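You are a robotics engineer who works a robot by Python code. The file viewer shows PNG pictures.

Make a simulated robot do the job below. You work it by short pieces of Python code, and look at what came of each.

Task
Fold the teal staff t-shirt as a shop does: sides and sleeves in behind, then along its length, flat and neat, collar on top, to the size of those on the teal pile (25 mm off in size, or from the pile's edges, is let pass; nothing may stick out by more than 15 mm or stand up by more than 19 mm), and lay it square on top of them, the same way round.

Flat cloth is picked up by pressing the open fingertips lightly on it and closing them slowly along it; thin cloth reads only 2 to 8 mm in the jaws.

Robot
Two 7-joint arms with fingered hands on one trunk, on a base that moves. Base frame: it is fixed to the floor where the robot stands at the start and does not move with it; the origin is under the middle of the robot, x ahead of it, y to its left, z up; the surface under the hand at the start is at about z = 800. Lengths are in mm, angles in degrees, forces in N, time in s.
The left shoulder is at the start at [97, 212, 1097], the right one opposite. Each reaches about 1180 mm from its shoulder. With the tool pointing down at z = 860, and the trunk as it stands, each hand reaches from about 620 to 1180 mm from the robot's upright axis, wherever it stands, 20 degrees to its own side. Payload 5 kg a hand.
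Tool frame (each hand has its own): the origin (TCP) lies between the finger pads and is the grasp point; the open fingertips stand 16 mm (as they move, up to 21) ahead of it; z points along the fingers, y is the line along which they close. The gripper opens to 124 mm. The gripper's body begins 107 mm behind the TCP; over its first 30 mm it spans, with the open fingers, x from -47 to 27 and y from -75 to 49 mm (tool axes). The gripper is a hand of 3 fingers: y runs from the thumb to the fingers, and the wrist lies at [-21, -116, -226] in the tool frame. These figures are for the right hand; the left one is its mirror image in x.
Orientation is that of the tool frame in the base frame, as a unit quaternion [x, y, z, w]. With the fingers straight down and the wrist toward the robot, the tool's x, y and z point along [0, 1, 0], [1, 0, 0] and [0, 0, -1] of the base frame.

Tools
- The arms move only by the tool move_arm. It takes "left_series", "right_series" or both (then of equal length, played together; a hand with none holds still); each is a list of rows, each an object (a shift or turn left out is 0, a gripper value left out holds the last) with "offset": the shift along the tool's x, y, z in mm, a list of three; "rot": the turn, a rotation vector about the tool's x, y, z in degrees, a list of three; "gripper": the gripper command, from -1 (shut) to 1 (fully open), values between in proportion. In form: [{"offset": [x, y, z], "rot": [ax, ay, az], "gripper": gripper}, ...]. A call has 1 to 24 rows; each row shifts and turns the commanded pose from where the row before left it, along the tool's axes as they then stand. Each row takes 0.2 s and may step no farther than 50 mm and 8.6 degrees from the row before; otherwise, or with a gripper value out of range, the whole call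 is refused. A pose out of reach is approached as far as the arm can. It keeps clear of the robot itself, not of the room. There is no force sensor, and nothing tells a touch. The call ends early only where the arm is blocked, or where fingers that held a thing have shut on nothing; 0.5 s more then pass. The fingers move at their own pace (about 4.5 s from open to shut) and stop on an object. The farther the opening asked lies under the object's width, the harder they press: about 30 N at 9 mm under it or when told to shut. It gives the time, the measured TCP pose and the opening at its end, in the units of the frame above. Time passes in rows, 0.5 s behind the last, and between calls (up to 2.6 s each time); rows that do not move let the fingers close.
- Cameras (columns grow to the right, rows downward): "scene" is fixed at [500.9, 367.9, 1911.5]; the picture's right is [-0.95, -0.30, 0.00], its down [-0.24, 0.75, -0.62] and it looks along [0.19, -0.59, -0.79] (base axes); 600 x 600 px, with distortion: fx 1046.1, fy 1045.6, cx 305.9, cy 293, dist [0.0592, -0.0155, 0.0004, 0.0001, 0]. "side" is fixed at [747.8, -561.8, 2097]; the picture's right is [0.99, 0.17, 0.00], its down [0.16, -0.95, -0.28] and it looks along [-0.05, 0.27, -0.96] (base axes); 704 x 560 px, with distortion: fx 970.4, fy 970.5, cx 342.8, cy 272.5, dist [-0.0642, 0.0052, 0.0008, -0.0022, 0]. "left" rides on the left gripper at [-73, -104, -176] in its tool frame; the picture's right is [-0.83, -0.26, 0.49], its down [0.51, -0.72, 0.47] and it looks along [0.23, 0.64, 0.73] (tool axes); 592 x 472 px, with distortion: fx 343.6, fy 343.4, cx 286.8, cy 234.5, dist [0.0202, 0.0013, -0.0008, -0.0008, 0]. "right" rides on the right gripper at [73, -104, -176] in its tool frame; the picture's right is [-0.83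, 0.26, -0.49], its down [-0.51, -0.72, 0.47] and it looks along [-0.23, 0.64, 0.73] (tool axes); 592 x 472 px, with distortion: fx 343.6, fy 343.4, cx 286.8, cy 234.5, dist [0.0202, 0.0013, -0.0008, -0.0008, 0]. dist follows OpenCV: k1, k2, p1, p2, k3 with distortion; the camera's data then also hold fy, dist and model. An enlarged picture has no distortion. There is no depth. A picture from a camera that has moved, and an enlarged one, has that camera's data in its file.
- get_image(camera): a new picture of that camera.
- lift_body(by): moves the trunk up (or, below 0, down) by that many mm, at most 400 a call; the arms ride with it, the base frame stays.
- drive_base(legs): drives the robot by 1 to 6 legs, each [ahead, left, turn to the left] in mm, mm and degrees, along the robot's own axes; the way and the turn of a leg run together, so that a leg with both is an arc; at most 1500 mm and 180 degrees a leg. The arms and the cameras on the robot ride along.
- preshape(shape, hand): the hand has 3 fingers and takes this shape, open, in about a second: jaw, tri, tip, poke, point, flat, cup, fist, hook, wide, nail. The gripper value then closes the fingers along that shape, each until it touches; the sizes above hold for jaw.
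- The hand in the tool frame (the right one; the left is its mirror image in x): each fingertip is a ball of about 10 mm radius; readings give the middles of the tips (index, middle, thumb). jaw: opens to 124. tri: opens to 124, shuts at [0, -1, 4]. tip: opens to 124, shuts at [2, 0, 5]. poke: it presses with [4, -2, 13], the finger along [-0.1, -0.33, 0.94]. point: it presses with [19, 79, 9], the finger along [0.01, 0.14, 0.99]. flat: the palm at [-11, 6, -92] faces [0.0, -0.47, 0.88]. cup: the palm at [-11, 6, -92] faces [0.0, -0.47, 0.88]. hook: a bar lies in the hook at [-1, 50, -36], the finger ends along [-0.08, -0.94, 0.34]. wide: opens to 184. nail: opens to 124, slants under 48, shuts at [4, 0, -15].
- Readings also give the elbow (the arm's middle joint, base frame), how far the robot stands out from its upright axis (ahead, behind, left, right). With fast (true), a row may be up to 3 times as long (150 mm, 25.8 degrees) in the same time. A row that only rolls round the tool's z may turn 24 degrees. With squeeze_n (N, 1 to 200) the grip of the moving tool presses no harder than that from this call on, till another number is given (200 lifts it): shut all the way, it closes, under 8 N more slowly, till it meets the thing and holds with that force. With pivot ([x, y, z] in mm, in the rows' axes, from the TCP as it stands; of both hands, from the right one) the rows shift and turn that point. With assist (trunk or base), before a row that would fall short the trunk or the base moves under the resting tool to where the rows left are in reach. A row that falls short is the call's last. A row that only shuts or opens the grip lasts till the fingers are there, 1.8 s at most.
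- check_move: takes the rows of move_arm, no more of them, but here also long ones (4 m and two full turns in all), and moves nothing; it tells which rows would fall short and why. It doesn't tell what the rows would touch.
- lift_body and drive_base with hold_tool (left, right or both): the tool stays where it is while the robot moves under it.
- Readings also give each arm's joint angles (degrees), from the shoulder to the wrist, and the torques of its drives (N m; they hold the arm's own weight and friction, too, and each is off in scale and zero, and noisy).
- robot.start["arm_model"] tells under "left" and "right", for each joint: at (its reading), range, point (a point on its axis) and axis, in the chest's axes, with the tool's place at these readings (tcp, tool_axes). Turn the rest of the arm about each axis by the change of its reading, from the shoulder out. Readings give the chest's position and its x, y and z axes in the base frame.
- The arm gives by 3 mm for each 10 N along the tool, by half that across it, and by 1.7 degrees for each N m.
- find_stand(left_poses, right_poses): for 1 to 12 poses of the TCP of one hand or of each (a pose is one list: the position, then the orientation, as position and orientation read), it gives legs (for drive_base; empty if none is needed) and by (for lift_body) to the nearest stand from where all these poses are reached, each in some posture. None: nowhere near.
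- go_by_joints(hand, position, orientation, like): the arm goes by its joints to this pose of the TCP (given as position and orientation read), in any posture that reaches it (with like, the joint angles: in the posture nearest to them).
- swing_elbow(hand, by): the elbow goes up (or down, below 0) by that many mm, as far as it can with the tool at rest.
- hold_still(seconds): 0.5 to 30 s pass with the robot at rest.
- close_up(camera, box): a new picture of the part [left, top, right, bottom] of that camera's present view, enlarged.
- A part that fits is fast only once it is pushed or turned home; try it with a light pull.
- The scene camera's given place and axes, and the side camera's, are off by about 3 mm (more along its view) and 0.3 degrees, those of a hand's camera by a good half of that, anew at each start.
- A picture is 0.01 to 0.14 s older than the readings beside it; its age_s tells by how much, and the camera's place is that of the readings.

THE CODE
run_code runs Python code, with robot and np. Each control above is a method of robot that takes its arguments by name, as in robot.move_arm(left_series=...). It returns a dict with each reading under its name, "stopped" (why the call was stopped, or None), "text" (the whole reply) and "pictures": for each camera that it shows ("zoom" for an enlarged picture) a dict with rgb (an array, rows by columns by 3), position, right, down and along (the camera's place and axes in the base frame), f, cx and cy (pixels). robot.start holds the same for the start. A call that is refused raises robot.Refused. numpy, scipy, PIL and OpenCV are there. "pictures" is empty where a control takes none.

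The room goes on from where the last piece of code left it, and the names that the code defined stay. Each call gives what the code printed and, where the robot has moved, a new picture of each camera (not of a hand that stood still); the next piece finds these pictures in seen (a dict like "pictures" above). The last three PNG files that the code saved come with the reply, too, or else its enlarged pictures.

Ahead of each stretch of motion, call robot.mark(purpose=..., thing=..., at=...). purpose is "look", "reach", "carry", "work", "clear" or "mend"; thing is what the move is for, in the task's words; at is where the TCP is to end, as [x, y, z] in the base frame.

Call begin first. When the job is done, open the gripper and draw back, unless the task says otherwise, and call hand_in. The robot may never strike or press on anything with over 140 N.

Request:
begin()

```text
The code runs in /workdir/runs/start0.
time: 0.0
left_position: [854.7, -17.8, 1028.6]
left_orientation: [0.708, 0.706, 0.001, 0.003]
left_gripper_width: 123.7
left_shape: jaw
left_fingertips: [[-9.3, 70.9, 4.8], [15.6, 71.7, 5.0], [-0.3, -71.6, 1.6]]
left_joint angles: [119.9, 21.9, -62.6, 91.9, 50.7, -97.4, 57.4]
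left_joint torques: [42.07, 1.05, 18.11, -1.31, -0.63, 1.31, -0.49]
left_elbow: [552.0, 361.0, 1068.0]
right_position: [517.3, -601.4, 1027.5]
right_orientation: [0.707, 0.707, 0.004, -0.001]
right_gripper_width: 123.7
right_shape: jaw
right_fingertips: [[8.6, 71.2, 4.0], [-16.0, 72.1, 5.6], [0.2, -72.3, 1.8]]
right_joint angles: [54.2, 140.4, -40.2, 118.1, -35.8, 25.6, 160.9]
right_joint torques: [10.21, 32.68, 8.08, -12.23, 0.17, -1.16, 0.44]
right_elbow: [9.9, -535.0, 1440.9]
trunk travel left (down, up): [-286.0, 278.0]
robot x, y, heading: [-0.2, 1.0, -0.1]
stands out: [950.0, 300.0, 450.0, 700.0]
chest position: [80.7, 0.2, 1108.4]
chest axes: [[0.8127, 0.0001, -0.5827], [-0.0001, 1.0, 0.0], [0.5827, 0.0001, 0.8127]]
at 0 s; pictures: scene, right, left, side
```

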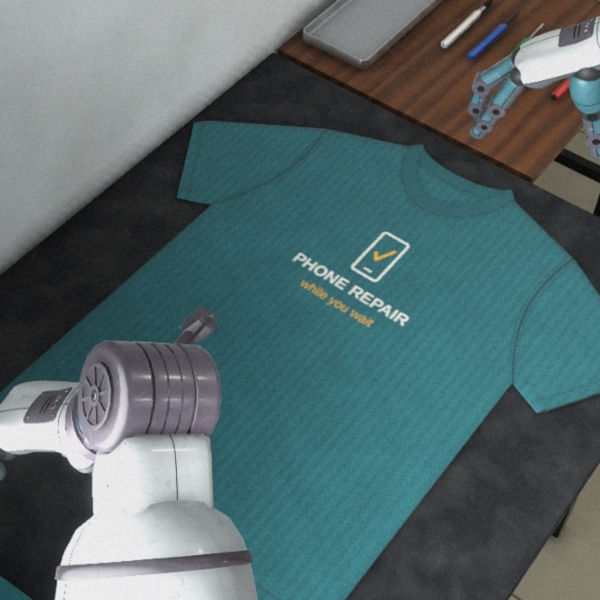

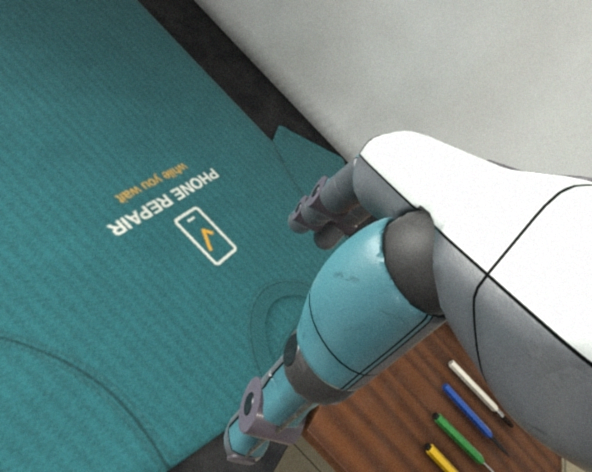

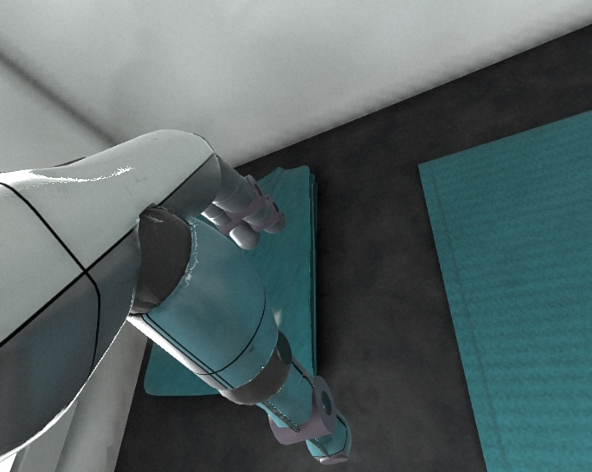

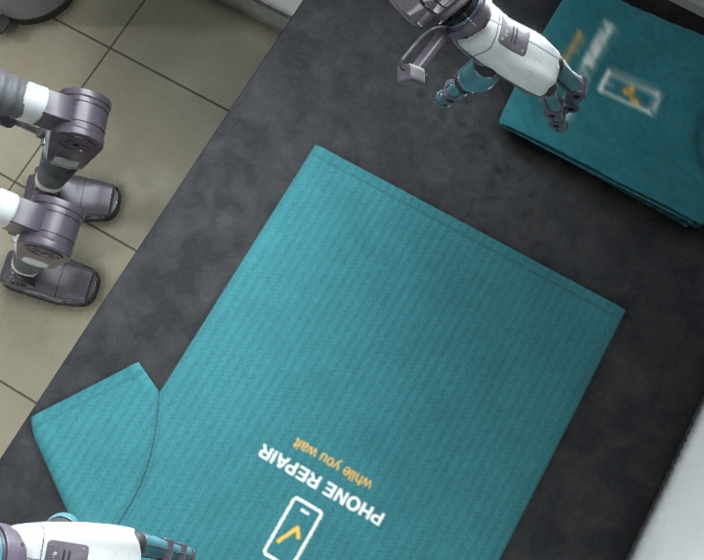

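```python
import numpy as np, cv2, json
from PIL import Image
S=robot.start
print(S.keys())
for k,v in S['pictures'].items():
    print(k,{a:(b if a!='rgb' else b.shape) for a,b in v.items()})
print(json.dumps(S['arm_model'],default=str))
print(S['text'])
```

```text
dict_keys(['stopped', 'text', 'time', 'left_position', 'left_orientation', 'left_gripper_width', 'left_shape', 'left_fingertips', 'left_joint angles', 'left_joint torques', 'left_elbow', 'right_position', 'right_orientation', 'right_gripper_width', 'right_shape', 'right_fingertips', 'right_joint angles', 'right_joint torques', 'right_elbow', 'trunk travel left (down, up)', 'robot x, y, heading', 'stands out', 'chest position', 'chest axes', 'pictures', 'arm_model'])
scene {'position': array([ 500.9,  367.9, 1911.5]), 'right': array([-0.9524, -0.3048,  0.    ]), 'down': array([-0.2399,  0.7496, -0.6169]), 'along': array([ 0.188 , -0.5875, -0.7871]), 'f': 1046.1, 'cx': 305.9, 'cy': 293.0, 'fy': 1045.6, 'dist': array([ 0.0592, -0.0155,  0.0004,  0.0001,  0.    ]), 'model': 'radial', 'age_s': 0.019, 'rgb': (600, 600, 3)}
right {'position': array([ 412.7, -530.2, 1204.4]), 'right': array([ 0.2619, -0.8332,  0.4869]), 'down': array([-0.7202, -0.5046, -0.4762]), 'along': array([ 0.6425, -0.2259, -0.7323]), 'f': 343.6, 'cx': 286.8, 'cy': 234.5, 'fy': 343.4, 'dist': array([ 0.0202,  0.0013, -0.0008, -0.0008,  0.    ]), 'model': 'radial', 'age_s': 0.025, 'rgb': (472, 592, 3)}
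left {'position': array([ 748.6,  -90.2, 1205. ]), 'right': array([-0.2608, -0.8301, -0.4928]), 'down': array([-0.7187,  0.5079, -0.4749]), 'along': array([ 0.6445,  0.2303, -0.7291]), 'f': 343.6, 'cx': 286.8, 'cy': 234.5, 'fy': 343.4, 'dist': array([ 0.0202,  0.0013, -0.0008, -0.0008,  0.    ]), 'model': 'radial', 'age_s': 0.024, 'rgb': (472, 592, 3)}
side {'position': array([ 747.8, -561.8, 2097. ]), 'right': array([0.9853, 0.1708, 0.    ]), 'down': array([ 0.1642, -0.9471, -0.2759]), 'along': array([-0.0471,  0.2718, -0.9612]), 'f': 970.4, 'cx': 342.8, 'cy': 272.5, 'fy': 970.5, 'dist': array([-0.0642,  0.0052,  0.0008, -0.0022,  0.    ]), 'model': 'radial', 'age_s': 0.039, 'rgb': (560, 704, 3)}
{"left": {"at": [119.89, 21.91, -62.6, 91.92, 50.66, -97.41, 57.39], "range": [[-66.0, 170.0], [-23.0, 147.0], [-147.0, 147.0], [2.0, 144.0], [-164.0, 164.0], [-115.0, 115.0], [-172.0, 172.0]], "point": [[20.0, 127.9, 0.0], [20.0, 211.7, 0.0], [135.4, 265.3, 66.4], [406.9, 360.6, 241.4], [440.2, 254.9, 336.2], [449.4, 4.0, 500.8], [502.0, 3.8, 484.7]], "axis": [[0.0, -1.0, 0.0], [-0.4983, 0.0, 0.867], [-0.8044, -0.3731, -0.4624], [0.5913, -0.427, -0.6841], [-0.0308, 0.8358, -0.5482], [-0.2485, -0.5377, -0.8057], [-0.9561, 0.0028, 0.293]], "slides": [false, false, false, false, false, false, false], "tcp": [675.5, -18.0, 386.3], "tool_axes": [[0.0031, 1.0, 0.0007], [0.8094, -0.0029, 0.5872], [0.5872, -0.0013, -0.8094]]}, "right": {"at": [54.23, 140.4, -40.2, 118.1, -35.83, 25.58, 160.87], "range": [[-66.0, 170.0], [-23.0, 147.0], [-147.0, 147.0], [2.0, 144.0], [-164.0, 164.0], [-115.0, 115.0], [-172.0, 172.0]], "point": [[20.0, -128.0, 0.0], [20.0, -211.7, 0.0], [-69.7, -303.2, 64.6], [-251.0, -534.6, 229.1], [-118.8, -582.7, 267.0], [176.4, -624.3, 303.7], [228.9, -624.0, 287.5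]], "axis": [[0.0, -1.0, 0.0], [-0.5846, 0.0, -0.8113], [-0.6251, -0.6375, 0.4504], [-0.0177, 0.5885, 0.8083], [0.9828, -0.1384, 0.1222], [0.0933, 0.9434, 0.3182], [0.9553, 0.0053, -0.2957]], "slides": [false, false, false, false, false, false, false], "tcp": [402.1, -601.5, 188.7], "tool_axes": [[-0.0039, 1.0, 0.0054], [0.8111, 0.0, 0.5849], [0.5849, 0.0066, -0.8111]]}}
time: 0.0
left_position: [854.7, -17.8, 1028.6]
left_orientation: [0.708, 0.706, 0.001, 0.003]
left_gripper_width: 123.7
left_shape: jaw
left_fingertips: [[-9.3, 70.9, 4.8], [15.6, 71.7, 5.0], [-0.3, -71.6, 1.6]]
left_joint angles: [119.9, 21.9, -62.6, 91.9, 50.7, -97.4, 57.4]
left_joint torques: [42.07, 1.05, 18.11, -1.31, -0.63, 1.31, -0.49]
left_elbow: [552.0, 361.0, 1068.0]
right_position: [517.3, -601.4, 1027.5]
right_orientation: [0.707, 0.707, 0.004, -0.001]
right_gripper_width: 123.7
right_shape: jaw
right_fingertips: [[8.6, 71.2, 4.0], [-16.0, 72.1, 5.6], [0.2, -72.3, 1.8]]
right_joint angles: [54.2, 140.4, -40.2, 118.1, -35.8, 25.6, 160.9]
right_joint torques: [10.21, 32.68, 8.08, -12.23, 0.17, -1.16, 0.44]
right_elbow: [9.9, -535.0, 1440.9]
trunk travel left (down, up): [-286.0, 278.0]
robot x, y, heading: [-0.2, 1.0, -0.1]
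stands out: [950.0, 300.0, 450.0, 700.0]
chest position: [80.7, 0.2, 1108.4]
chest axes: [[0.8127, 0.0001, -0.5827], [-0.0001, 1.0, 0.0], [0.5827, 0.0001, 0.8127]]
at 0 s; pictures: none, as the robot has not moved
```

```python
def proj(c,P):
    P=np.asarray(P,float); d=P-c['position']
    z=d@c['along']; x=(d@c['right'])/z; y=(d@c['down'])/z
    k=c.get('dist',None)
    if k is not None and len(k):
        r2=x*x+y*y; rad=1+k[0]*r2+k[1]*r2**2+k[4]*r2**3
        x,y=x*rad+2*k[2]*x*y+k[3]*(r2+2*x*x), y*rad+k[2]*(r2+2*y*y)+2*k[3]*x*y
    u=c['cx']+c['f']*x; v=c['cy']+c.get('fy',c['f'])*y
    u=np.where(z>0,u,-1e4)
    return np.stack([u,v],-1)
def ray(c,uv):
    uv=np.asarray(uv,float).reshape(-1,1,2)
    K=np.array([[c['f'],0,c['cx']],[0,c.get('fy',c['f']),c['cy']],[0,0,1]])
    k=c.get('dist',None); k=np.zeros(5) if k is None else np.asarray(k,float)
    n=cv2.undistortPoints(uv,K,k).reshape(-1,2)
    return n[:,:1]*c['right']+n[:,1:]*c['down']+c['along']
def unproj(c,uv,z=800):
    r=ray(c,uv); t=(z-c['position'][2])/r[:,2]
    return np.squeeze(c['position']+r*t[:,None])
def tri(obs):
    A=np.zeros((3,3));b=np.zeros(3)
    for c,uv in obs:
        r=ray(c,uv)[0]; r/=np.linalg.norm(r); M=np.eye(3)-np.outer(r,r); A+=M;b+=M@c['position']
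    p=np.linalg.solve(A,b)
    return p,[np.round(proj(c,p)-uv,1) for c,uv in obs]
def ortho(c,x0=200,x1=1300,y0=-1100,y1=400,z=800,s=0.7,grid=100):
    # picture: up = +x, left = +y
    H=int((x1-x0)*s);W=int((y1-y0)*s)
    X=x1-(np.arange(H)+.5)/s; Y=y1-(np.arange(W)+.5)/s
    P=np.stack([np.repeat(X[:,None],W,1),np.repeat(Y[None],H,0),np.full((H,W),z)],-1)
    uv=proj(c,P).astype(np.float32)
    im=cv2.remap(np.ascontiguousarray(c['rgb']),uv[...,0],uv[...,1],cv2.INTER_CUBIC)
    if grid:
        o=im.copy()
        for x in range(int(np.ceil(x0/grid))*grid,int(x1)+1,grid):
            r=int((x1-x)*s); cv2.line(o,(0,r),(W,r),(255,255,0),1); cv2.putText(im,str(x),(2,r-2),0,.4,(255,255,0),1);cv2.putText(o,str(x),(2,r-2),0,.4,(255,255,0),1)
        for y in range(int(np.ceil(y0/grid))*grid,int(y1)+1,grid):
            q=int((y1-y)*s); cv2.line(o,(q,0),(q,H),(255,255,0),1); cv2.putText(im,str(y),(q+2,12),0,.4,(255,255,0),1);cv2.putText(o,str(y),(q+2,12),0,.4,(255,255,0),1)
        im=cv2.addWeighted(im,.75,o,.25,0)
    return im
def save(im,n): Image.fromarray(im).save(n)
P0=S['pictures']
save(ortho(P0['scene']),'o_scene.png');save(ortho(P0['side']),'o_side.png');save(ortho(P0['left']),'o_left.png')
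```

```text
at 0 s; pictures: o_scene.png, o_side.png, o_left.png
```

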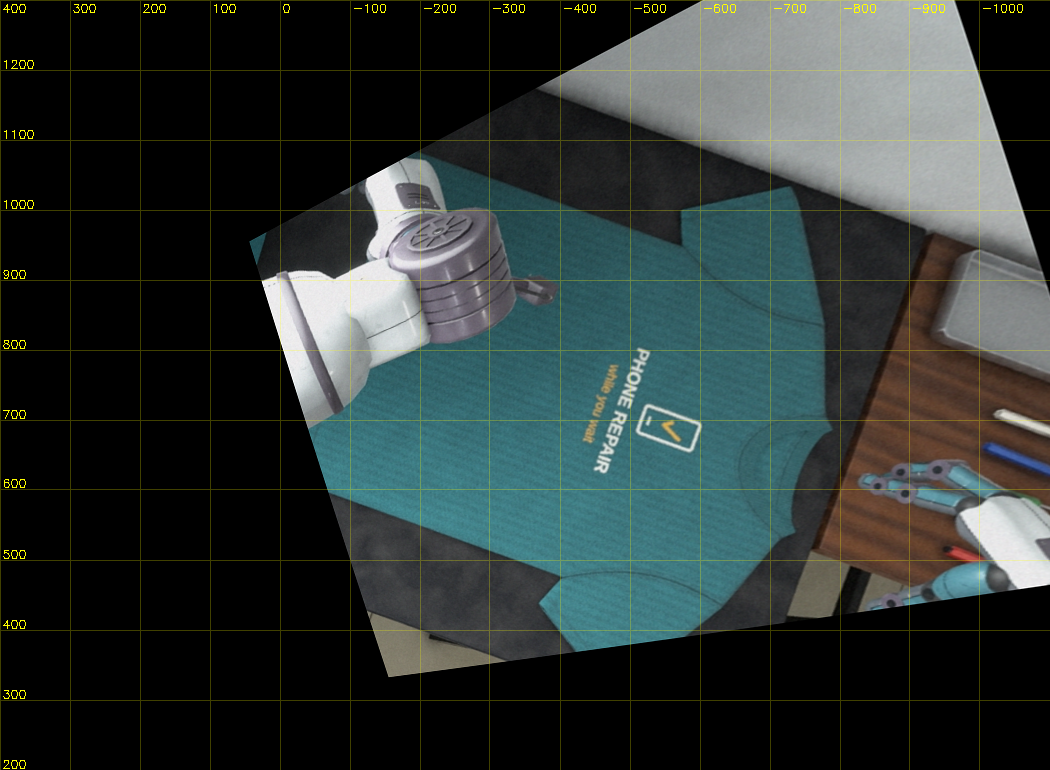

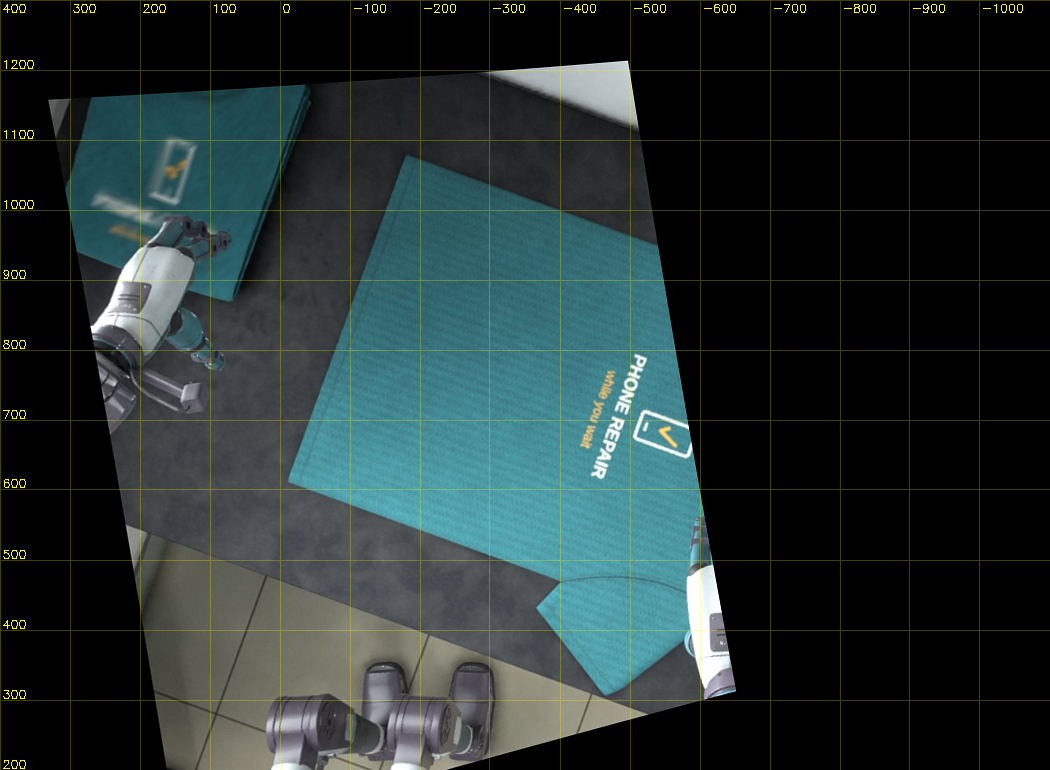

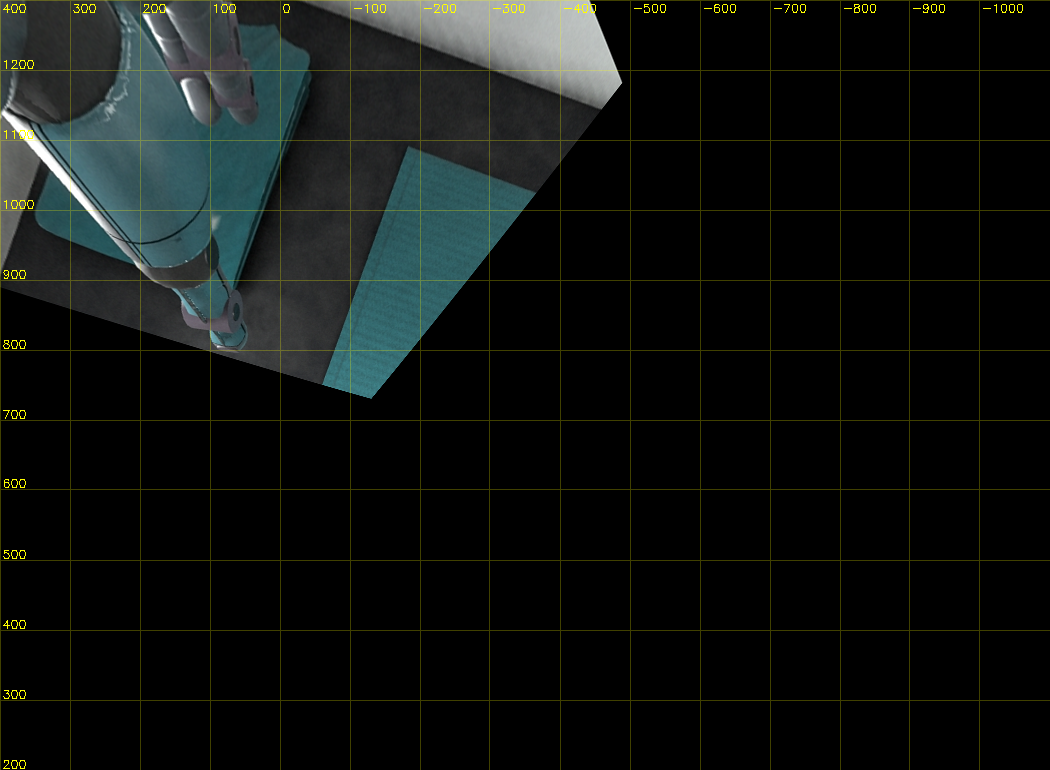

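```python
z1=robot.close_up(camera='side',box=[470,0,704,234])['pictures']['zoom']
z2=robot.close_up(camera='left',box=[130,140,400,410])['pictures']['zoom']
z3=robot.close_up(camera='scene',box=[370,110,550,290])['pictures']['zoom']
print({a:(b if a!='rgb' else b.shape) for a,b in z1.items()})
```

```text
{'position': array([ 747.8, -561.8, 2097. ]), 'right': array([0.9853, 0.1708, 0.    ]), 'down': array([ 0.1642, -0.9471, -0.2759]), 'along': array([-0.0471,  0.2718, -0.9612]), 'f': 2290.1, 'cx': -170.5, 'cy': 654.1, 'age_s': 0.039, 'rgb': (563, 704, 3)}
at 0 s; pictures: 002_zoom.png, 003_zoom.png, 004_zoom.png
```

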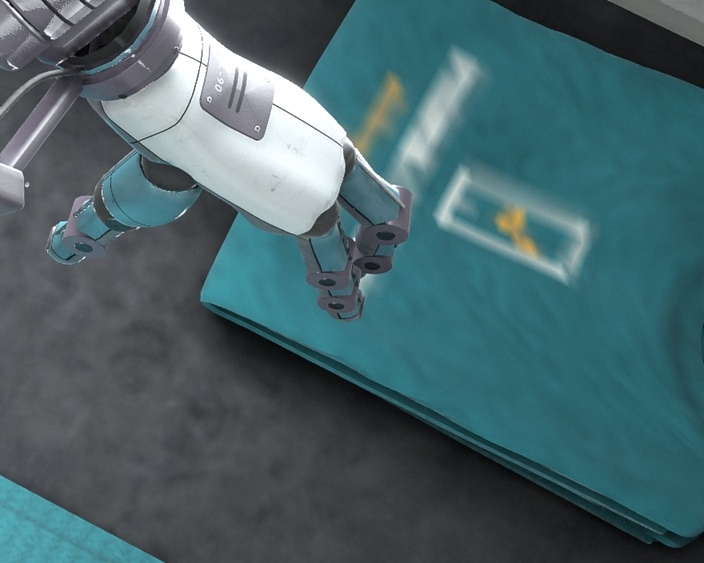

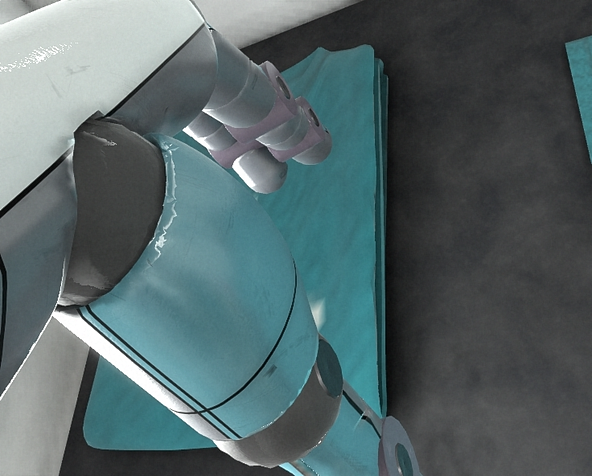

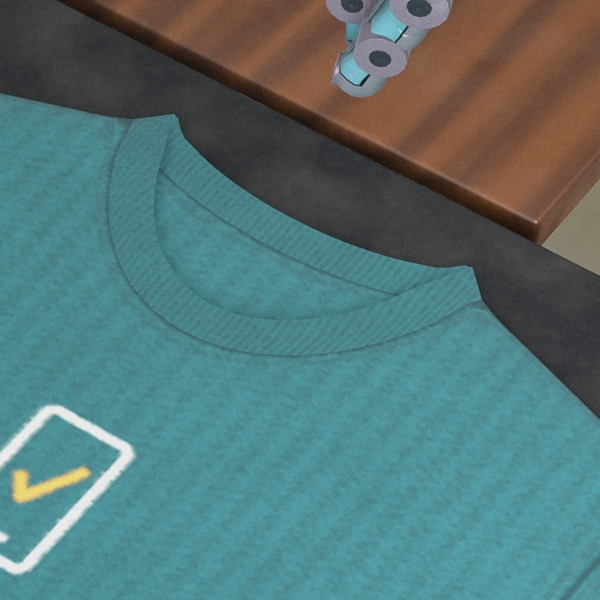

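```python
def mask(c):
    im=c['rgb'].astype(float); im=cv2.GaussianBlur(im,(0,0),0.7)
    return ((im[...,1]+im[...,2])/2-im[...,0])
def corners(c,thr=22,eps=1.5,minA=3000):
    m=(mask(c)>thr).astype(np.uint8)
    cs,_=cv2.findContours(m,cv2.RETR_EXTERNAL,cv2.CHAIN_APPROX_NONE)
    return [cv2.approxPolyDP(k,eps,True).reshape(-1,2) for k in cs if cv2.contourArea(k)>minA]
for n in ['scene','side','left','right']:
    print(n)
    for k in corners(P0[n]):
        print([(tuple(map(int,p)),tuple(map(int,np.round(unproj(P0[n],p)[:2])))) for p in k])
```

```text
scene
[((198, 122), (1027, -731)), ((192, 128), (1031, -715)), ((177, 196), (999, -575)), ((183, 199), (989, -572)), ((207, 203), (953, -576)), ((209, 206), (948, -571)), ((0, 393), (1082, -194)), ((0, 401), (1076, -183)), ((19, 382), (1067, -216)), ((37, 379), (1048, -227)), ((77, 380), (999, -241)), ((86, 355), (1005, -279)), ((94, 345), (1002, -296)), ((102, 340), (995, -307)), ((174, 342), (905, -332)), ((180, 334), (902, -347)), ((183, 320), (907, -369)), ((199, 307), (895, -396)), ((206, 307), (886, -398)), ((216, 315), (869, -390)), ((217, 321), (864, -381)), ((214, 330), (862, -366)), ((196, 344), (877, -338)), ((204, 348), (865, -335)), ((214, 360), (845, -322)), ((221, 386), (823, -287)), ((219, 417), (809, -244)), ((209, 438), (810, -212)), ((212, 457), (797, -189)), ((213, 507), (773, -128)), ((229, 518), (750, -121)), ((252, 556), (710, -85)), ((251, 569), (706, -71)), ((257, 599), (688, -40)), ((346, 599), (595, -70)), ((511, 385), (475, -400)), ((537, 413), (437, -369)), ((599, 393), (369, -422)), ((599, 294), (391, -580)), ((577, 263), (427, -625)), ((514, 201), (531, -714)), ((511, 190), (540, -735)), ((485, 187), (577, -729)), ((454, 174), (626, -742)), ((431, 158), (666, -764)), ((424, 151), (680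, -775)), ((422, 145), (686, -787)), ((407, 147), (706, -776)), ((317, 128), (848, -774)), ((215, 121), (1003, -741))]
side
[((624, 310), (1077, -182)), ((609, 300), (1055, -171)), ((328, 149), (632, -16)), ((315, 144), (612, -11)), ((159, 389), (468, -398)), ((142, 365), (438, -370)), ((136, 361), (429, -366)), ((31, 416), (306, -464)), ((30, 421), (307, -470)), ((34, 439), (318, -493)), ((66, 509), (383, -574)), ((54, 513), (368, -582)), ((47, 520), (361, -592)), ((64, 517), (383, -584)), ((75, 522), (398, -588)), ((107, 523), (440, -582)), ((131, 527), (472, -581)), ((141, 532), (486, -585)), ((146, 538), (494, -591)), ((147, 546), (498, -601)), ((140, 559), (492, -618)), ((154, 559), (510, -615)), ((154, 556), (509, -612)), ((162, 556), (520, -610)), ((167, 547), (524, -598)), ((168, 539), (523, -588)), ((174, 542), (531, -590)), ((172, 559), (533, -611)), ((178, 558), (541, -609)), ((181, 544), (541, -591)), ((186, 546), (548, -592)), ((186, 559), (551, -608)), ((190, 559), (556, -607)), ((193, 552), (558, -598)), ((194, 559), (561, -606)), ((270, 559), (658, -589)), ((263, 553), (647, -583)), ((263, 548), (646, -577)), ((290, 501), (669, -513)), ((297, 496), (677, -505)), ((322, 511), (713, -518)), ((322, 516), (714, -524)), ((298, 559), (693, -583)), ((500, 559), (950, -539))]
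[((561, 0), (939, 289)), ((543, 30), (918, 232)), ((542, 35), (917, 224)), ((562, 53), (950, 199)), ((566, 50), (955, 205)), ((575, 30), (966, 241)), ((579, 28), (971, 246)), ((582, 31), (976, 241)), ((584, 42), (981, 223)), ((571, 57), (964, 194)), ((568, 65), (961, 180)), ((576, 73), (974, 169)), ((583, 74), (985, 169)), ((588, 78), (993, 164)), ((586, 96), (993, 134)), ((582, 100), (987, 127)), ((574, 102), (976, 121)), ((579, 105), (984, 118)), ((579, 109), (984, 111)), ((568, 114), (969, 100)), ((566, 129), (969, 76)), ((556, 131), (954, 70)), ((549, 126), (943, 76)), ((548, 119), (941, 87)), ((543, 114), (933, 94)), ((543, 107), (931, 105)), ((539, 97), (924, 120)), ((527, 94), (906, 122)), ((515, 86), (887, 132)), ((500, 115), (870, 81)), ((499, 123), (870, 68)), ((635, 196), (1078, -11)), ((657, 205), (1111, -19)), ((674, 216), (1136, -31)), ((683, 218), (1149, -32)), ((688, 223), (1157, -38)), ((693, 225), (1164, -40)), ((703, 224), (1179, -36)), ((703, 35), (1160, 269)), ((642, 11), (1064, 293)), ((622, 0), (1032, 307))]
left
[((306, 166), (1222, -40)), ((288, 171), (1237, -6)), ((278, 168), (1261, 9)), ((258, 181), (1262, 55)), ((263, 192), (1227, 53)), ((271, 195), (1208, 40)), ((284, 214), (1149, 30)), ((286, 223), (1129, 32)), ((276, 233), (1122, 54)), ((260, 231), (1146, 81)), ((260, 240), (1128, 86)), ((252, 249), (1120, 104)), ((240, 248), (1136, 126)), ((229, 236), (1177, 142)), ((222, 235), (1189, 156)), ((203, 216), (1267, 191)), ((199, 214), (1279, 200)), ((194, 218), (1278, 213)), ((187, 216), (1296, 230)), ((186, 218), (1293, 233)), ((191, 223), (1269, 222)), ((193, 234), (1237, 220)), ((193, 249), (1200, 225)), ((187, 273), (1154, 244)), ((191, 274), (1146, 235)), ((189, 280), (1136, 241)), ((186, 280), (1140, 248)), ((185, 276), (1150, 249)), ((164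, 302), (1122, 301)), ((149, 312), (1121, 338)), ((147, 317), (1113, 343)), ((144, 316), (1119, 350)), ((158, 331), (1071, 317)), ((228, 388), (923, 192)), ((236, 387), (919, 179)), ((250, 379), (920, 156)), ((268, 361), (931, 123)), ((278, 340), (951, 101)), ((278, 330), (964, 97)), ((282, 332), (959, 92)), ((287, 340), (945, 88)), ((290, 352), (928, 89)), ((299, 364), (908, 81)), ((312, 377), (887, 70)), ((315, 375), (887, 65)), ((314, 228), (1089, -8)), ((311, 194), (1155, -26)), ((313, 184), (1173, -37)), ((312, 176), (1191, -41))]
[((591, 111), (1023, -365)), ((419, 165), (1088, -184)), ((421, 182), (1060, -171)), ((486, 471), (751, -60)), ((591, 471), (731, -130))]
right
[((0, 0), (865, -138)), ((0, 471), (397, -499)), ((166, 471), (433, -623)), ((169, 467), (436, -624)), ((226, 429), (484, -666)), ((232, 449), (469, -679)), ((245, 453), (470, -695)), ((252, 444), (481, -700)), ((253, 439), (485, -699)), ((240, 431), (487, -682)), ((238, 420), (496, -675)), ((235, 420), (495, -672)), ((228, 427), (486, -667)), ((227, 425), (488, -665)), ((238, 410), (505, -672)), ((242, 395), (521, -670)), ((249, 381), (539, -673)), ((254, 376), (546, -677)), ((263, 376), (551, -688)), ((282, 355), (585, -705)), ((286, 341), (605, -705)), ((294, 330), (625, -712)), ((296, 331), (625, -715)), ((296, 342), (610, -719)), ((313, 370), (586, -754)), ((325, 380), (582, -775)), ((341, 385), (585, -801)), ((351, 376), (604, -814)), ((350, 368), (614, -811)), ((359, 370), (617, -827)), ((380, 350), (664, -860)), ((382, 351), (664, -864)), ((385, 345), (676, -869)), ((389, 345), (680, -877)), ((393, 338), (695, -884)), ((399, 333), (710, -896)), ((401, 334), (710, -900)), ((404, 327), (726, -906)), ((416, 318), (757, -932)), ((423, 316), (769, -948)), ((396, 288), (793, -883)), ((384, 264),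 (829, -851)), ((381, 238), (886, -838)), ((383, 229), (912, -840)), ((390, 217), (958, -854)), ((380, 217), (939, -829)), ((349, 237), (840, -768)), ((344, 237), (833, -758)), ((333, 248), (796, -741)), ((323, 250), (780, -724)), ((315, 244), (782, -707)), ((312, 231), (804, -695)), ((297, 233), (782, -671)), ((289, 227), (784, -654)), ((288, 216), (804, -646)), ((293, 212), (818, -652)), ((300, 198), (857, -655)), ((304, 194), (872, -659)), ((308, 195), (876, -667)), ((316, 181), (922, -673)), ((322, 175), (948, -681)), ((327, 175), (957, -691)), ((328, 180), (945, -696)), ((342, 167), (1008, -718)), ((343, 164), (1019, -719)), ((340, 157), (1034, -708)), ((281, 126), (1005, -566)), ((278, 127), (997, -562)), ((274, 138), (960, -565)), ((271, 141), (947, -563)), ((132, 0), (1063, -220))]
at 0 s; pictures: none, as the robot has not moved
```

```python
sc,sd,lf,rt=P0['scene'],P0['side'],P0['left'],P0['right']
print('armpit near',tri([(sc,(512,385)),(sd,(159.5,390))]))
print('sleeve near low',tri([(sc,(537,413.5)),(sd,(137,361))]))
print('hem far',tri([(sd,(625,310.5)),(lf,(418.5,164.5))]))
print('armpit far',tri([(sc,(209.5,204.5)),(rt,(272,140))]))
print('sleeve far',tri([(sc,(176.5,197)),(rt,(279,125))]))
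# check mark
def orange(c,box):
    im=c['rgb'].astype(float); x0,y0,x1,y1=box
    w=np.clip(im[y0:y1,x0:x1,0]-im[y0:y1,x0:x1,2]-20,0,None)
    yy,xx=np.mgrid[y0:y1,x0:x1]
    return np.array([(xx*w).sum()/w.sum(),(yy*w).sum()/w.sum()])
a=orange(sc,(365,243,402,270));b=orange(sd,(275,515,310,548));c=orange(rt,(195,220,222,255))
print('check',a,b,c,tri([(sc,a),(sd,b)]),tri([(sc,a),(sd,b),(rt,c)]))
print('pile far right corner',tri([(z1,(697,536)),(z2,(371,47))]))
for z in (800,820,830,840):
    print(z,'side',np.round(unproj(z1,[(201,297),(695,537),(356,0),(490,0),(703,90)],z)[:,:2]).tolist(),'left',np.round(unproj(z2,[(371,46),(319,47),(84,443),(383,412),(215,449)],z)[:,:2]).tolist())
```

```text
armpit near (array([ 472.18014883, -399.25445157,  803.07653058]), [array([1.8, 0. ]), array([ 1.7, -0. ])])
sleeve near low (array([ 434.65449354, -366.15537443,  805.39843474]), [array([ 2.5, -0. ]), array([2.3, 0. ])])
hem far (array([1077.95296643, -183.07862383,  810.60763096]), [array([ 1.5, -1.2]), array([2. , 0.4])])
armpit far (array([ 943.53240108, -564.49026548,  808.19351647]), [array([0.5, 1.6]), array([ 1.1, -0.5])])
sleeve far (array([ 993.56058241, -562.7433934 ,  809.40516449]), [array([0.4, 1.6]), array([ 1. , -0.4])])
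check [381.8275185  255.22624981] [290.51434494 533.58084577] [206.66934404 236.91894852] (array([ 681.65589635, -552.43355194,  807.22141523]), [array([2.6, 0.1]), array([ 2.8, -0.2])]) (array([ 681.35471173, -549.81578562,  809.44220222]), [array([2.4, 0.5]), array([ 2.9, -2.3]), array([2.2, 0.9])])
pile far right corner (array([1170.55342023,  -48.11346381,  839.14542759]), [array([ 1.6, -2.6]), array([ 2., -0.])])
800 side [[871.0, 70.0], [1182.0, -35.0], [943.0, 293.0], [1027.0, 308.0], [1166.0, 266.0]] left [[1219.0, -42.0], [1264.0, 8.0], [981.0, 348.0], [889.0, 65.0], [920.0, 208.0]]
820 side [[869.0, 60.0], [1175.0, -43.0], [940.0, 280.0], [1023.0, 294.0], [1160.0, 253.0]] left [[1195.0, -45.0], [1238.0, 3.0], [969.0, 326.0], [882.0, 57.0], [912.0, 193.0]]
830 side [[868.0, 55.0], [1172.0, -47.0], [938.0, 273.0], [1021.0, 288.0], [1157.0, 247.0]] left [[1184.0, -46.0], [1225.0, 0.0], [963.0, 315.0], [879.0, 54.0], [908.0, 186.0]]
840 side [[867.0, 50.0], [1168.0, -51.0], [937.0, 267.0], [1019.0, 281.0], [1153.0, 241.0]] left [[1172.0, -47.0], [1213.0, -2.0], [958.0, 304.0], [875.0, 50.0], [903.0, 179.0]]
at 0 s; pictures: none, as the robot has not moved
```

```python
TH=np.radians(-20.2)
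RT=np.array([[np.cos(TH),-np.sin(TH),0],[np.sin(TH),np.cos(TH),0],[0,0,1]])  # table->base
def T2B(p): return np.asarray(p,float)@RT.T
def B2T(p): return np.asarray(p,float)@RT
def orthoT(c,x0=400,x1=1260,y0=-580,y1=720,z=805,s=0.8,grid=100):
    H=int((x1-x0)*s);W=int((y1-y0)*s)
    X=x1-(np.arange(H)+.5)/s; Y=y1-(np.arange(W)+.5)/s
    P=T2B(np.stack([np.repeat(X[:,None],W,1),np.repeat(Y[None],H,0),np.full((H,W),z)],-1))
    uv=proj(c,P).astype(np.float32)
    im=cv2.remap(np.ascontiguousarray(c['rgb']),uv[...,0],uv[...,1],cv2.INTER_CUBIC)
    if grid:
        o=im.copy()
        xs=range(int(np.ceil(x0/grid))*grid,int(x1)+1,grid); ys=range(int(np.ceil(y0/grid))*grid,int(y1)+1,grid)
        for x in xs: r=int((x1-x)*s); cv2.line(o,(0,r),(W,r),(255,255,0),1)
        for y in ys: q=int((y1-y)*s); cv2.line(o,(q,0),(q,H),(255,255,0),1)
        im=cv2.addWeighted(im,.8,o,.2,0)
        for x in xs: cv2.putText(im,str(x),(2,int((x1-x)*s)-2),0,.4,(255,255,0),1)
        for y in ys: cv2.putText(im,str(y),(int((y1-y)*s)+2,12),0,.4,(255,255,0),1)
    return im
def UT(c,uv,z=805): return np.round(B2T(unproj(c,uv,z))[...,:2],1)
save(orthoT(sc),'o_scene.png');save(orthoT(sd),'o_side.png')
print('side',UT(sd,[(625,310.5),(315.5,144),(159.5,390),(137,361),(30,417),(500,559),b]).tolist())
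print('scene',UT(sc,[(512,385),(537,413.5),(577,262),(514,201),(511.5,189.5),(422.5,144.5),(407,146),(325,128),(194,121),(176.5,197),(209.5,204.5),(346,599),(0,392),a]).tolist())
print('left',UT(lf,[(418.5,164.5),(486,471),(591,111)]).tolist())
print('right',UT(rt,[(272,140),(279,125),(132,0),(167,470),c]).tolist())
print('pile side',UT(z1,[(201,297),(695,537),(356,0),(490,0),(703,90)],838).tolist(),'left',UT(z2,[(371,46),(319,47),(84,443),(383,412),(215,449)],838).tolist())
print('table edge',UT(sd,[(300,0),(0,459)],803).tolist(),'wall',UT(sc,[(0,277),(275,52)],803).tolist(),UT(lf,[(235,168),(591,25)],803).tolist(),'left end',UT(lf,[(115,471),(146,345)],803).tolist())
```

```text
side [[1074.6, 199.8], [579.7, 199.2], [579.5, -212.9], [531.6, -195.1], [449.1, -330.9], [1077.3, -178.4], [827.4, -285.2]]
scene [[582.3, -208.9], [536.8, -191.8], [616.6, -436.7], [743.6, -482.5], [758.3, -500.0], [912.7, -498.5], [929.3, -481.5], [1050.7, -436.9], [1219.0, -325.1], [1132.3, -189.7], [1085.1, -208.0], [581.5, 141.4], [1080.3, 192.0], [834.3, -282.5]]
left [[1081.5, 203.2], [725.3, 202.9], [1081.6, 13.0]]
right [[1081.0, -202.5], [1129.4, -182.9], [1067.5, 154.7], [621.7, -434.1], [830.6, -277.1]]
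pile side [[796.2, 347.7], [1114.5, 356.5], [786.7, 575.0], [859.0, 616.8], [999.6, 625.6]] left [[1118.4, 361.6], [1141.0, 418.1], [793.9, 618.8], [804.7, 349.8], [786.4, 481.3]]
table edge [[438.5, 392.7], [445.6, -397.2]] wall [[1221.3, 66.4], [1225.6, -531.3]] [[1221.4, 548.8], [1225.2, -33.3]] left end [[697.6, 681.5], [873.2, 685.3]]
at 0 s; pictures: o_scene.png, o_side.png
```

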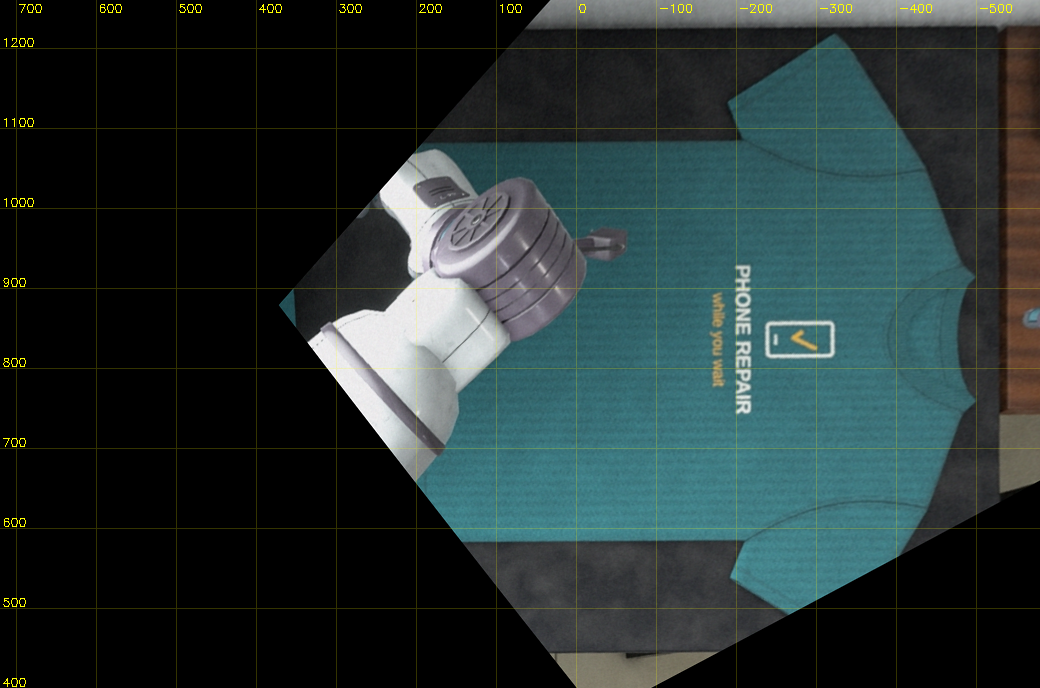

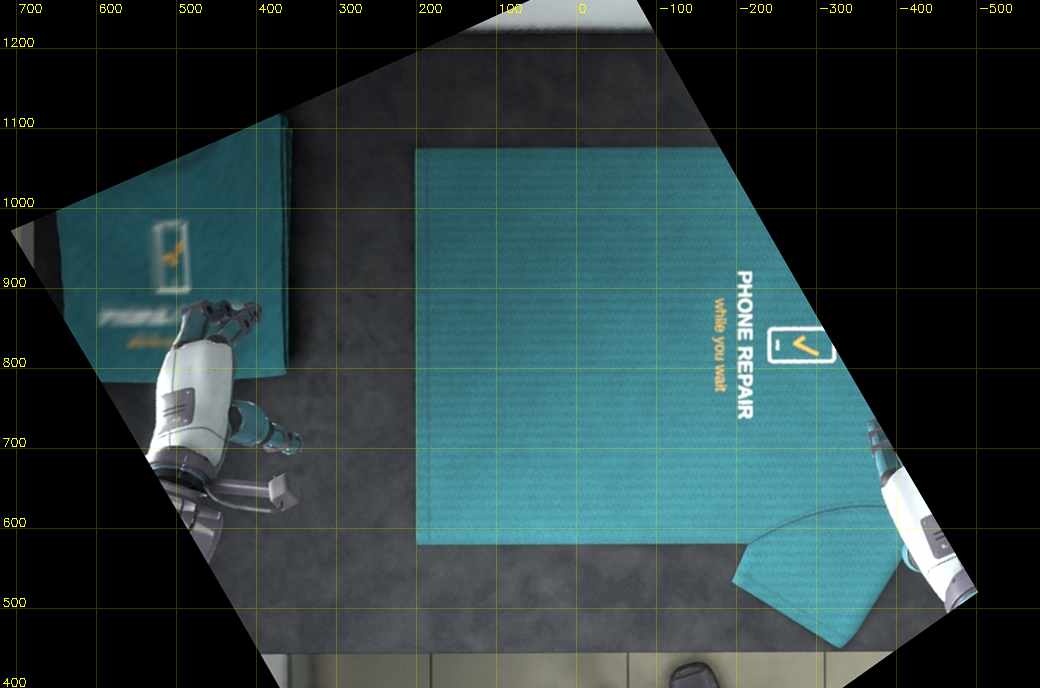

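```python
from scipy.spatial.transform import Rotation as Rot, Slerp
from scipy.optimize import least_squares
AM=S['arm_model']
def fk(h,q,full=False):
    m=AM[h]; R=np.eye(3); t=np.zeros(3); pts=[]
    for i in range(7):
        p=np.array(m['point'][i]);ax=np.array(m['axis'][i]);ax=ax/np.linalg.norm(ax)
        pts.append(R@p+t)
        Ri=Rot.from_rotvec(ax*np.radians(q[i]-m['at'][i])).as_matrix()
        t=t+R@(p-Ri@p); R=R@Ri
    A=np.array(m['tool_axes']).T
    if full: return R@np.array(m['tcp'])+t,R@A,np.array(pts)
    return R@np.array(m['tcp'])+t,R@A
def chest(r): return np.array(r['chest position']),np.array(r['chest axes']).T
cp,cR=chest(S)
for h in ('left','right'):
    p,R,pts=fk(h,S[h+'_joint angles'],True); print(h,cR@p+cp,np.round(cR@R,2).tolist(),np.round(pts@cR.T+cp).tolist())
R0=np.array([[0,1,0],[1,0,0],[0,0,-1.]]).T
def ori(yaw=0,pitch=0,roll=0):
    # table frame; pitch>0: fingers point toward +tool y (forward); roll about tool y
    return RT@Rot.from_euler('z',yaw,degrees=True).as_matrix()@R0@Rot.from_euler('x',-pitch,degrees=True).as_matrix()@Rot.from_euler('y',roll,degrees=True).as_matrix()
def pose(p,yaw=0,pitch=0,roll=0): return (T2B(p),ori(yaw,pitch,roll))
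def meas(r,h): return (np.array(r[h+'_position']),Rot.from_quat(r[h+'_orientation']).as_matrix())
def row(a,b,g=None):
    d={'offset':(a[1].T@(b[0]-a[0])).tolist(),'rot':Rot.from_matrix(a[1].T@b[1]).as_rotvec(degrees=True).tolist()}
    if g is not None: d['gripper']=float(g)
    return d
def rows(a,ps,gs=None):
    out=[]
    for i,b in enumerate(ps):
        out.append(row(a,b,None if gs is None else gs[i])); a=b
    return out
def pq(p): return list(map(float,p[0]))+list(map(float,Rot.from_matrix(p[1]).as_quat()))
print(np.round(ori(0,20)[:,2]@RT,2))
L=[pose([967,172,825]),pose([820,172,1030]),pose([690,172,1080]),pose([967,172,830]),pose([695,172,825]),pose([850,172,1030]),pose([950,172,1065]),pose([695,172,830])]
Rr=[(p+T2B([0,-607,0]),R) for p,R in L]
print(robot.check_move(left_series=rows(meas(S,'left'),L),right_series=rows(meas(S,'right'),Rr))['text'])
print(robot.find_stand(left_poses=[pq(p) for p in L],right_poses=[pq(p) for p in Rr]))
```

```text
left [ 854.74722866  -17.86584928 1028.78704827] [[0.0, 1.0, 0.01], [1.0, -0.0, -0.0], [-0.0, 0.01, -1.0]] [[97.0, 128.0, 1097.0], [97.0, 212.0, 1097.0], [229.0, 265.0, 1083.0], [552.0, 361.0, 1068.0], [634.0, 255.0, 1125.0], [738.0, 4.0, 1254.0], [771.0, 4.0, 1210.0]]
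right [ 517.42109401 -601.11587812 1027.22217365] [[0.0, 1.0, 0.0], [1.0, -0.0, 0.01], [0.01, 0.0, -1.0]] [[97.0, -128.0, 1097.0], [97.0, -211.0, 1097.0], [62.0, -303.0, 1202.0], [10.0, -534.0, 1441.0], [140.0, -582.0, 1395.0], [401.0, -624.0, 1252.0], [434.0, -624.0, 1208.0]]
[ 0.34 -0.   -0.94]
right hand would fall short: row 3, 4 (row 3: joint 2, 7 at its end (1 is at the shoulder); short by 83.0 mm and 1.0 degrees; another posture of the arm reaches the last pose; with assist the robot looks for a place from which the rows are in reach)
left fingertips at the last pose, as now bent (base frame): [[775.0, -111.0, 826.0], [785.0, -88.0, 825.0], [644.0, -53.0, 828.0]]
right fingertips at the last pose, as now bent (base frame): [[572.0, -664.0, 826.0], [564.0, -688.0, 825.0], [434.0, -623.0, 828.0]]
{'stopped': None, 'text': 'legs: [[75.0, -75.0, 0.0]]\nby: 0.0', 'legs': [[75.0, -75.0, 0.0]], 'by': 0.0, 'pictures': {}}
at 0 s; pictures: scene, side
```

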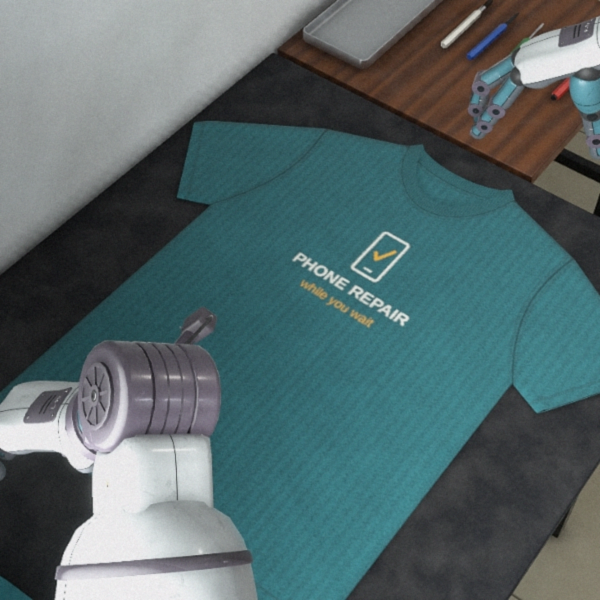

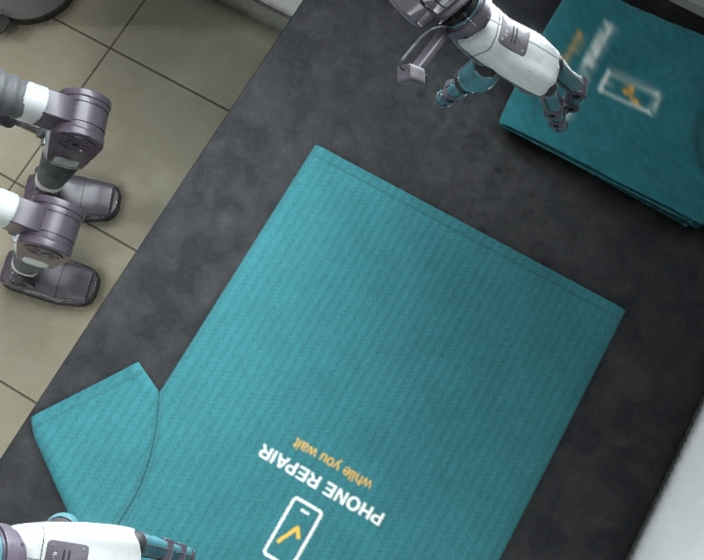

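```python
RNG=np.array(AM['left']['range'])
def chest_at(bx,by,hd,dz=0):
    # base at table coords (bx,by), heading hd relative to the table
    Rz=RT@Rot.from_euler('z',hd,degrees=True).as_matrix()
    return T2B([bx,by,0])+Rz@np.array([80.7,0,1108.4+dz]), Rz@Rot.from_euler('y',35.64,degrees=True).as_matrix()
def ik(h,ps,ch,q0,w=0.02,wm=0.0):
    p=ch[1].T@(ps[0]-ch[0]);R=ch[1].T@ps[1]
    mid=RNG.mean(1);half=(RNG[:,1]-RNG[:,0])/2
    def f(q):
        a,B=fk(h,q)
        return np.r_[a-p,Rot.from_matrix(R.T@B).as_rotvec(degrees=True)*4,w*(q-q0),wm*((q-mid)/half)**4]
    r=least_squares(f,np.clip(q0,RNG[:,0]+.1,RNG[:,1]-.1),bounds=(RNG[:,0],RNG[:,1]),max_nfev=60)
    return r.x,np.linalg.norm(r.fun[:6])
def margin(q): return np.min(np.minimum(q-RNG[:,0],RNG[:,1]-q))
def elbow(h,q,ch): return B2T(ch[1]@fk(h,q,True)[2][3]+ch[0])
rng=np.random.default_rng(0)
ch=chest_at(30,-135,0)
for h,Y in (('left',172),('right',-435)):
    for X,Z,pt in ((967,825,0),(695,825,0),(690,1075,0),(690,1075,25)):
        sols=[]
        for i in range(14):
            q,e=ik(h,pose([X,Y,Z],0,pt),ch,rng.uniform(RNG[:,0],RNG[:,1])*0.8,w=0.0,wm=1.)
            if e<1 and not any(np.abs(q-s).max()<8 for s in sols): sols.append(q)
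        print(h,X,Z,pt)
        for q in sols: print('   ',np.round(q).tolist(),round(margin(q)),np.round(elbow(h,q,ch)).tolist())
```

```text
left 967 825 0
    [105.0, 46.0, -63.0, 83.0, -126.0, 68.0, -145.0] 27 [464.0, 399.0, 986.0]
    [82.0, 20.0, -9.0, 83.0, 21.0, -90.0, 7.0] 25 [480.0, 231.0, 811.0]
    [97.0, 42.0, -49.0, 83.0, 48.0, -74.0, 30.0] 41 [465.0, 379.0, 939.0]
    [123.0, 49.0, -92.0, 83.0, -115.0, 57.0, -137.0] 35 [468.0, 414.0, 1082.0]
    [-33.0, 137.0, 50.0, 83.0, -101.0, 39.0, -130.0] 10 [482.0, 380.0, 1208.0]
    [88.0, 34.0, -30.0, 83.0, 37.0, -82.0, 21.0] 33 [469.0, 327.0, 871.0]
    [-33.0, 138.0, 49.0, 83.0, 80.0, -38.0, 50.0] 9 [482.0, 379.0, 1210.0]
    [149.0, -21.0, 134.0, 83.0, 102.0, 41.0, 106.0] 2 [557.0, -67.0, 1255.0]
left 695 825 0
    [74.0, 66.0, -36.0, 128.0, -131.0, 81.0, -130.0] 16 [282.0, 505.0, 946.0]
    [71.0, -22.0, 32.0, 128.0, 161.0, 113.0, 138.0] 1 [413.0, -81.0, 745.0]
    [-12.0, 115.0, 34.0, 128.0, 54.0, -50.0, 76.0] 16 [312.0, 501.0, 1224.0]
    [77.0, 68.0, -41.0, 128.0, 50.0, -79.0, 51.0] 16 [282.0, 510.0, 963.0]
    [61.0, 53.0, -17.0, 128.0, 44.0, -92.0, 39.0] 16 [285.0, 452.0, 844.0]
    [103.0, 74.0, -71.0, 128.0, 52.0, -70.0, 58.0] 16 [286.0, 526.0, 1042.0]
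    [168.0, -23.0, 146.0, 128.0, 127.0, 47.0, 63.0] 0 [480.0, -92.0, 1375.0]
    [-3.0, 124.0, 20.0, 128.0, 52.0, -41.0, 85.0] 16 [328.0, 464.0, 1295.0]
left 690 1075 0
    [-12.0, 110.0, 69.0, 123.0, 83.0, -76.0, 53.0] 21 [280.0, 515.0, 1219.0]
    [5.0, 114.0, 49.0, 123.0, 86.0, -68.0, 54.0] 21 [259.0, 503.0, 1272.0]
    [21.0, 124.0, 26.0, 123.0, 93.0, -54.0, 54.0] 21 [228.0, 463.0, 1363.0]
    [131.0, 70.0, -68.0, 123.0, 77.0, -89.0, 51.0] 21 [321.0, 514.0, 1129.0]
    [111.0, 64.0, -43.0, 123.0, 72.0, -99.0, 48.0] 16 [356.0, 497.0, 1062.0]
    [133.0, 70.0, -70.0, 123.0, -103.0, 88.0, -129.0] 21 [319.0, 515.0, 1133.0]
left 690 1075 25
    [26.0, 111.0, 22.0, 137.0, 52.0, -53.0, 78.0] 7 [191.0, 517.0, 1276.0]
    [112.0, 78.0, -54.0, 137.0, 53.0, -74.0, 60.0] 7 [252.0, 540.0, 1089.0]
    [31.0, 118.0, 14.0, 137.0, 51.0, -47.0, 84.0] 7 [179.0, 493.0, 1329.0]
    [103.0, 77.0, -43.0, 137.0, 52.0, -76.0, 58.0] 7 [261.0, 537.0, 1069.0]
    [14.0, 105.0, 37.0, 137.0, 53.0, -59.0, 72.0] 7 [206.0, 533.0, 1220.0]
    [90.0, 72.0, -27.0, 137.0, 51.0, -81.0, 54.0] 7 [281.0, 525.0, 1024.0]
    [82.0, 65.0, -17.0, 137.0, 49.0, -87.0, 49.0] 7 [304.0, 506.0, 977.0]
right 967 825 0
    [101.0, 44.0, -57.0, 84.0, 51.0, -71.0, 33.0] 44 [467.0, -658.0, 964.0]
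    [85.0, -6.0, 21.0, 84.0, -10.0, -93.0, -20.0] 17 [509.0, -311.0, 809.0]
    [-36.0, 136.0, 55.0, 84.0, 77.0, -42.0, 50.0] 11 [481.0, -656.0, 1190.0]
    [135.0, 47.0, -110.0, 84.0, 71.0, -49.0, 47.0] 35 [476.0, -673.0, 1141.0]
    [82.0, 17.0, -7.0, 84.0, 17.0, -91.0, 4.0] 24 [483.0, -480.0, 805.0]
    [91.0, 37.0, -37.0, 84.0, 41.0, -80.0, 25.0] 35 [469.0, -615.0, 893.0]
    [115.0, 48.0, -80.0, 84.0, -120.0, 62.0, -140.0] 32 [468.0, -679.0, 1041.0]
    [109.0, 47.0, -70.0, 84.0, 56.0, -66.0, 37.0] 49 [467.0, -673.0, 1008.0]
right 695 825 0
    [77.0, 67.0, -41.0, 128.0, 49.0, -80.0, 52.0] 16 [288.0, -777.0, 957.0]
    [67.0, -17.0, 27.0, 128.0, -13.0, -115.0, -35.0] 0 [397.0, -226.0, 719.0]
    [112.0, 73.0, -81.0, 128.0, -127.0, 69.0, -119.0] 16 [294.0, -795.0, 1062.0]
    [104.0, 73.0, -72.0, 128.0, 52.0, -71.0, 59.0] 16 [292.0, -794.0, 1042.0]
    [91.0, 71.0, -57.0, 128.0, 51.0, -75.0, 56.0] 16 [290.0, -789.0, 1007.0]
    [-9.0, 119.0, 29.0, 128.0, 53.0, -48.0, 79.0] 16 [322.0, -758.0, 1249.0]
    [-9.0, 119.0, 29.0, 128.0, -127.0, 47.0, -100.0] 16 [323.0, -756.0, 1252.0]
right 690 1075 0
    [-1.0, 113.0, 57.0, 123.0, 85.0, -71.0, 55.0] 21 [271.0, -776.0, 1255.0]
    [131.0, 69.0, -68.0, 123.0, 77.0, -89.0, 52.0] 21 [326.0, -782.0, 1130.0]
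    [12.0, 118.0, 39.0, 123.0, -91.0, 63.0, -125.0] 21 [250.0, -758.0, 1311.0]
    [7.0, 115.0, 47.0, 123.0, 87.0, -67.0, 55.0] 21 [259.0, -767.0, 1285.0]
    [23.0, 129.0, 22.0, 123.0, -85.0, 50.0, -125.0] 18 [224.0, -713.0, 1391.0]
    [16.0, 120.0, 35.0, 123.0, 90.0, -60.0, 55.0] 21 [243.0, -750.0, 1330.0]
    [119.0, 66.0, -53.0, 123.0, 74.0, -95.0, 50.0] 20 [346.0, -774.0, 1092.0]
    [112.0, 64.0, -45.0, 123.0, 72.0, -99.0, 49.0] 16 [358.0, -766.0, 1069.0]
right 690 1075 25
    [79.0, 53.0, -8.0, 137.0, 45.0, -97.0, 41.0] 7 [352.0, -726.0, 907.0]
    [97.0, 73.0, -36.0, 137.0, 51.0, -80.0, 56.0] 7 [278.0, -799.0, 1046.0]
    [8.0, 104.0, 45.0, 137.0, 53.0, -61.0, 72.0] 7 [216.0, -804.0, 1210.0]
    [113.0, 78.0, -55.0, 137.0, 52.0, -75.0, 60.0] 7 [260.0, -808.0, 1089.0]
    [25.0, 113.0, 23.0, 137.0, 52.0, -53.0, 79.0] 7 [195.0, -783.0, 1285.0]
at 0 s; pictures: none, as the robot has not moved
```

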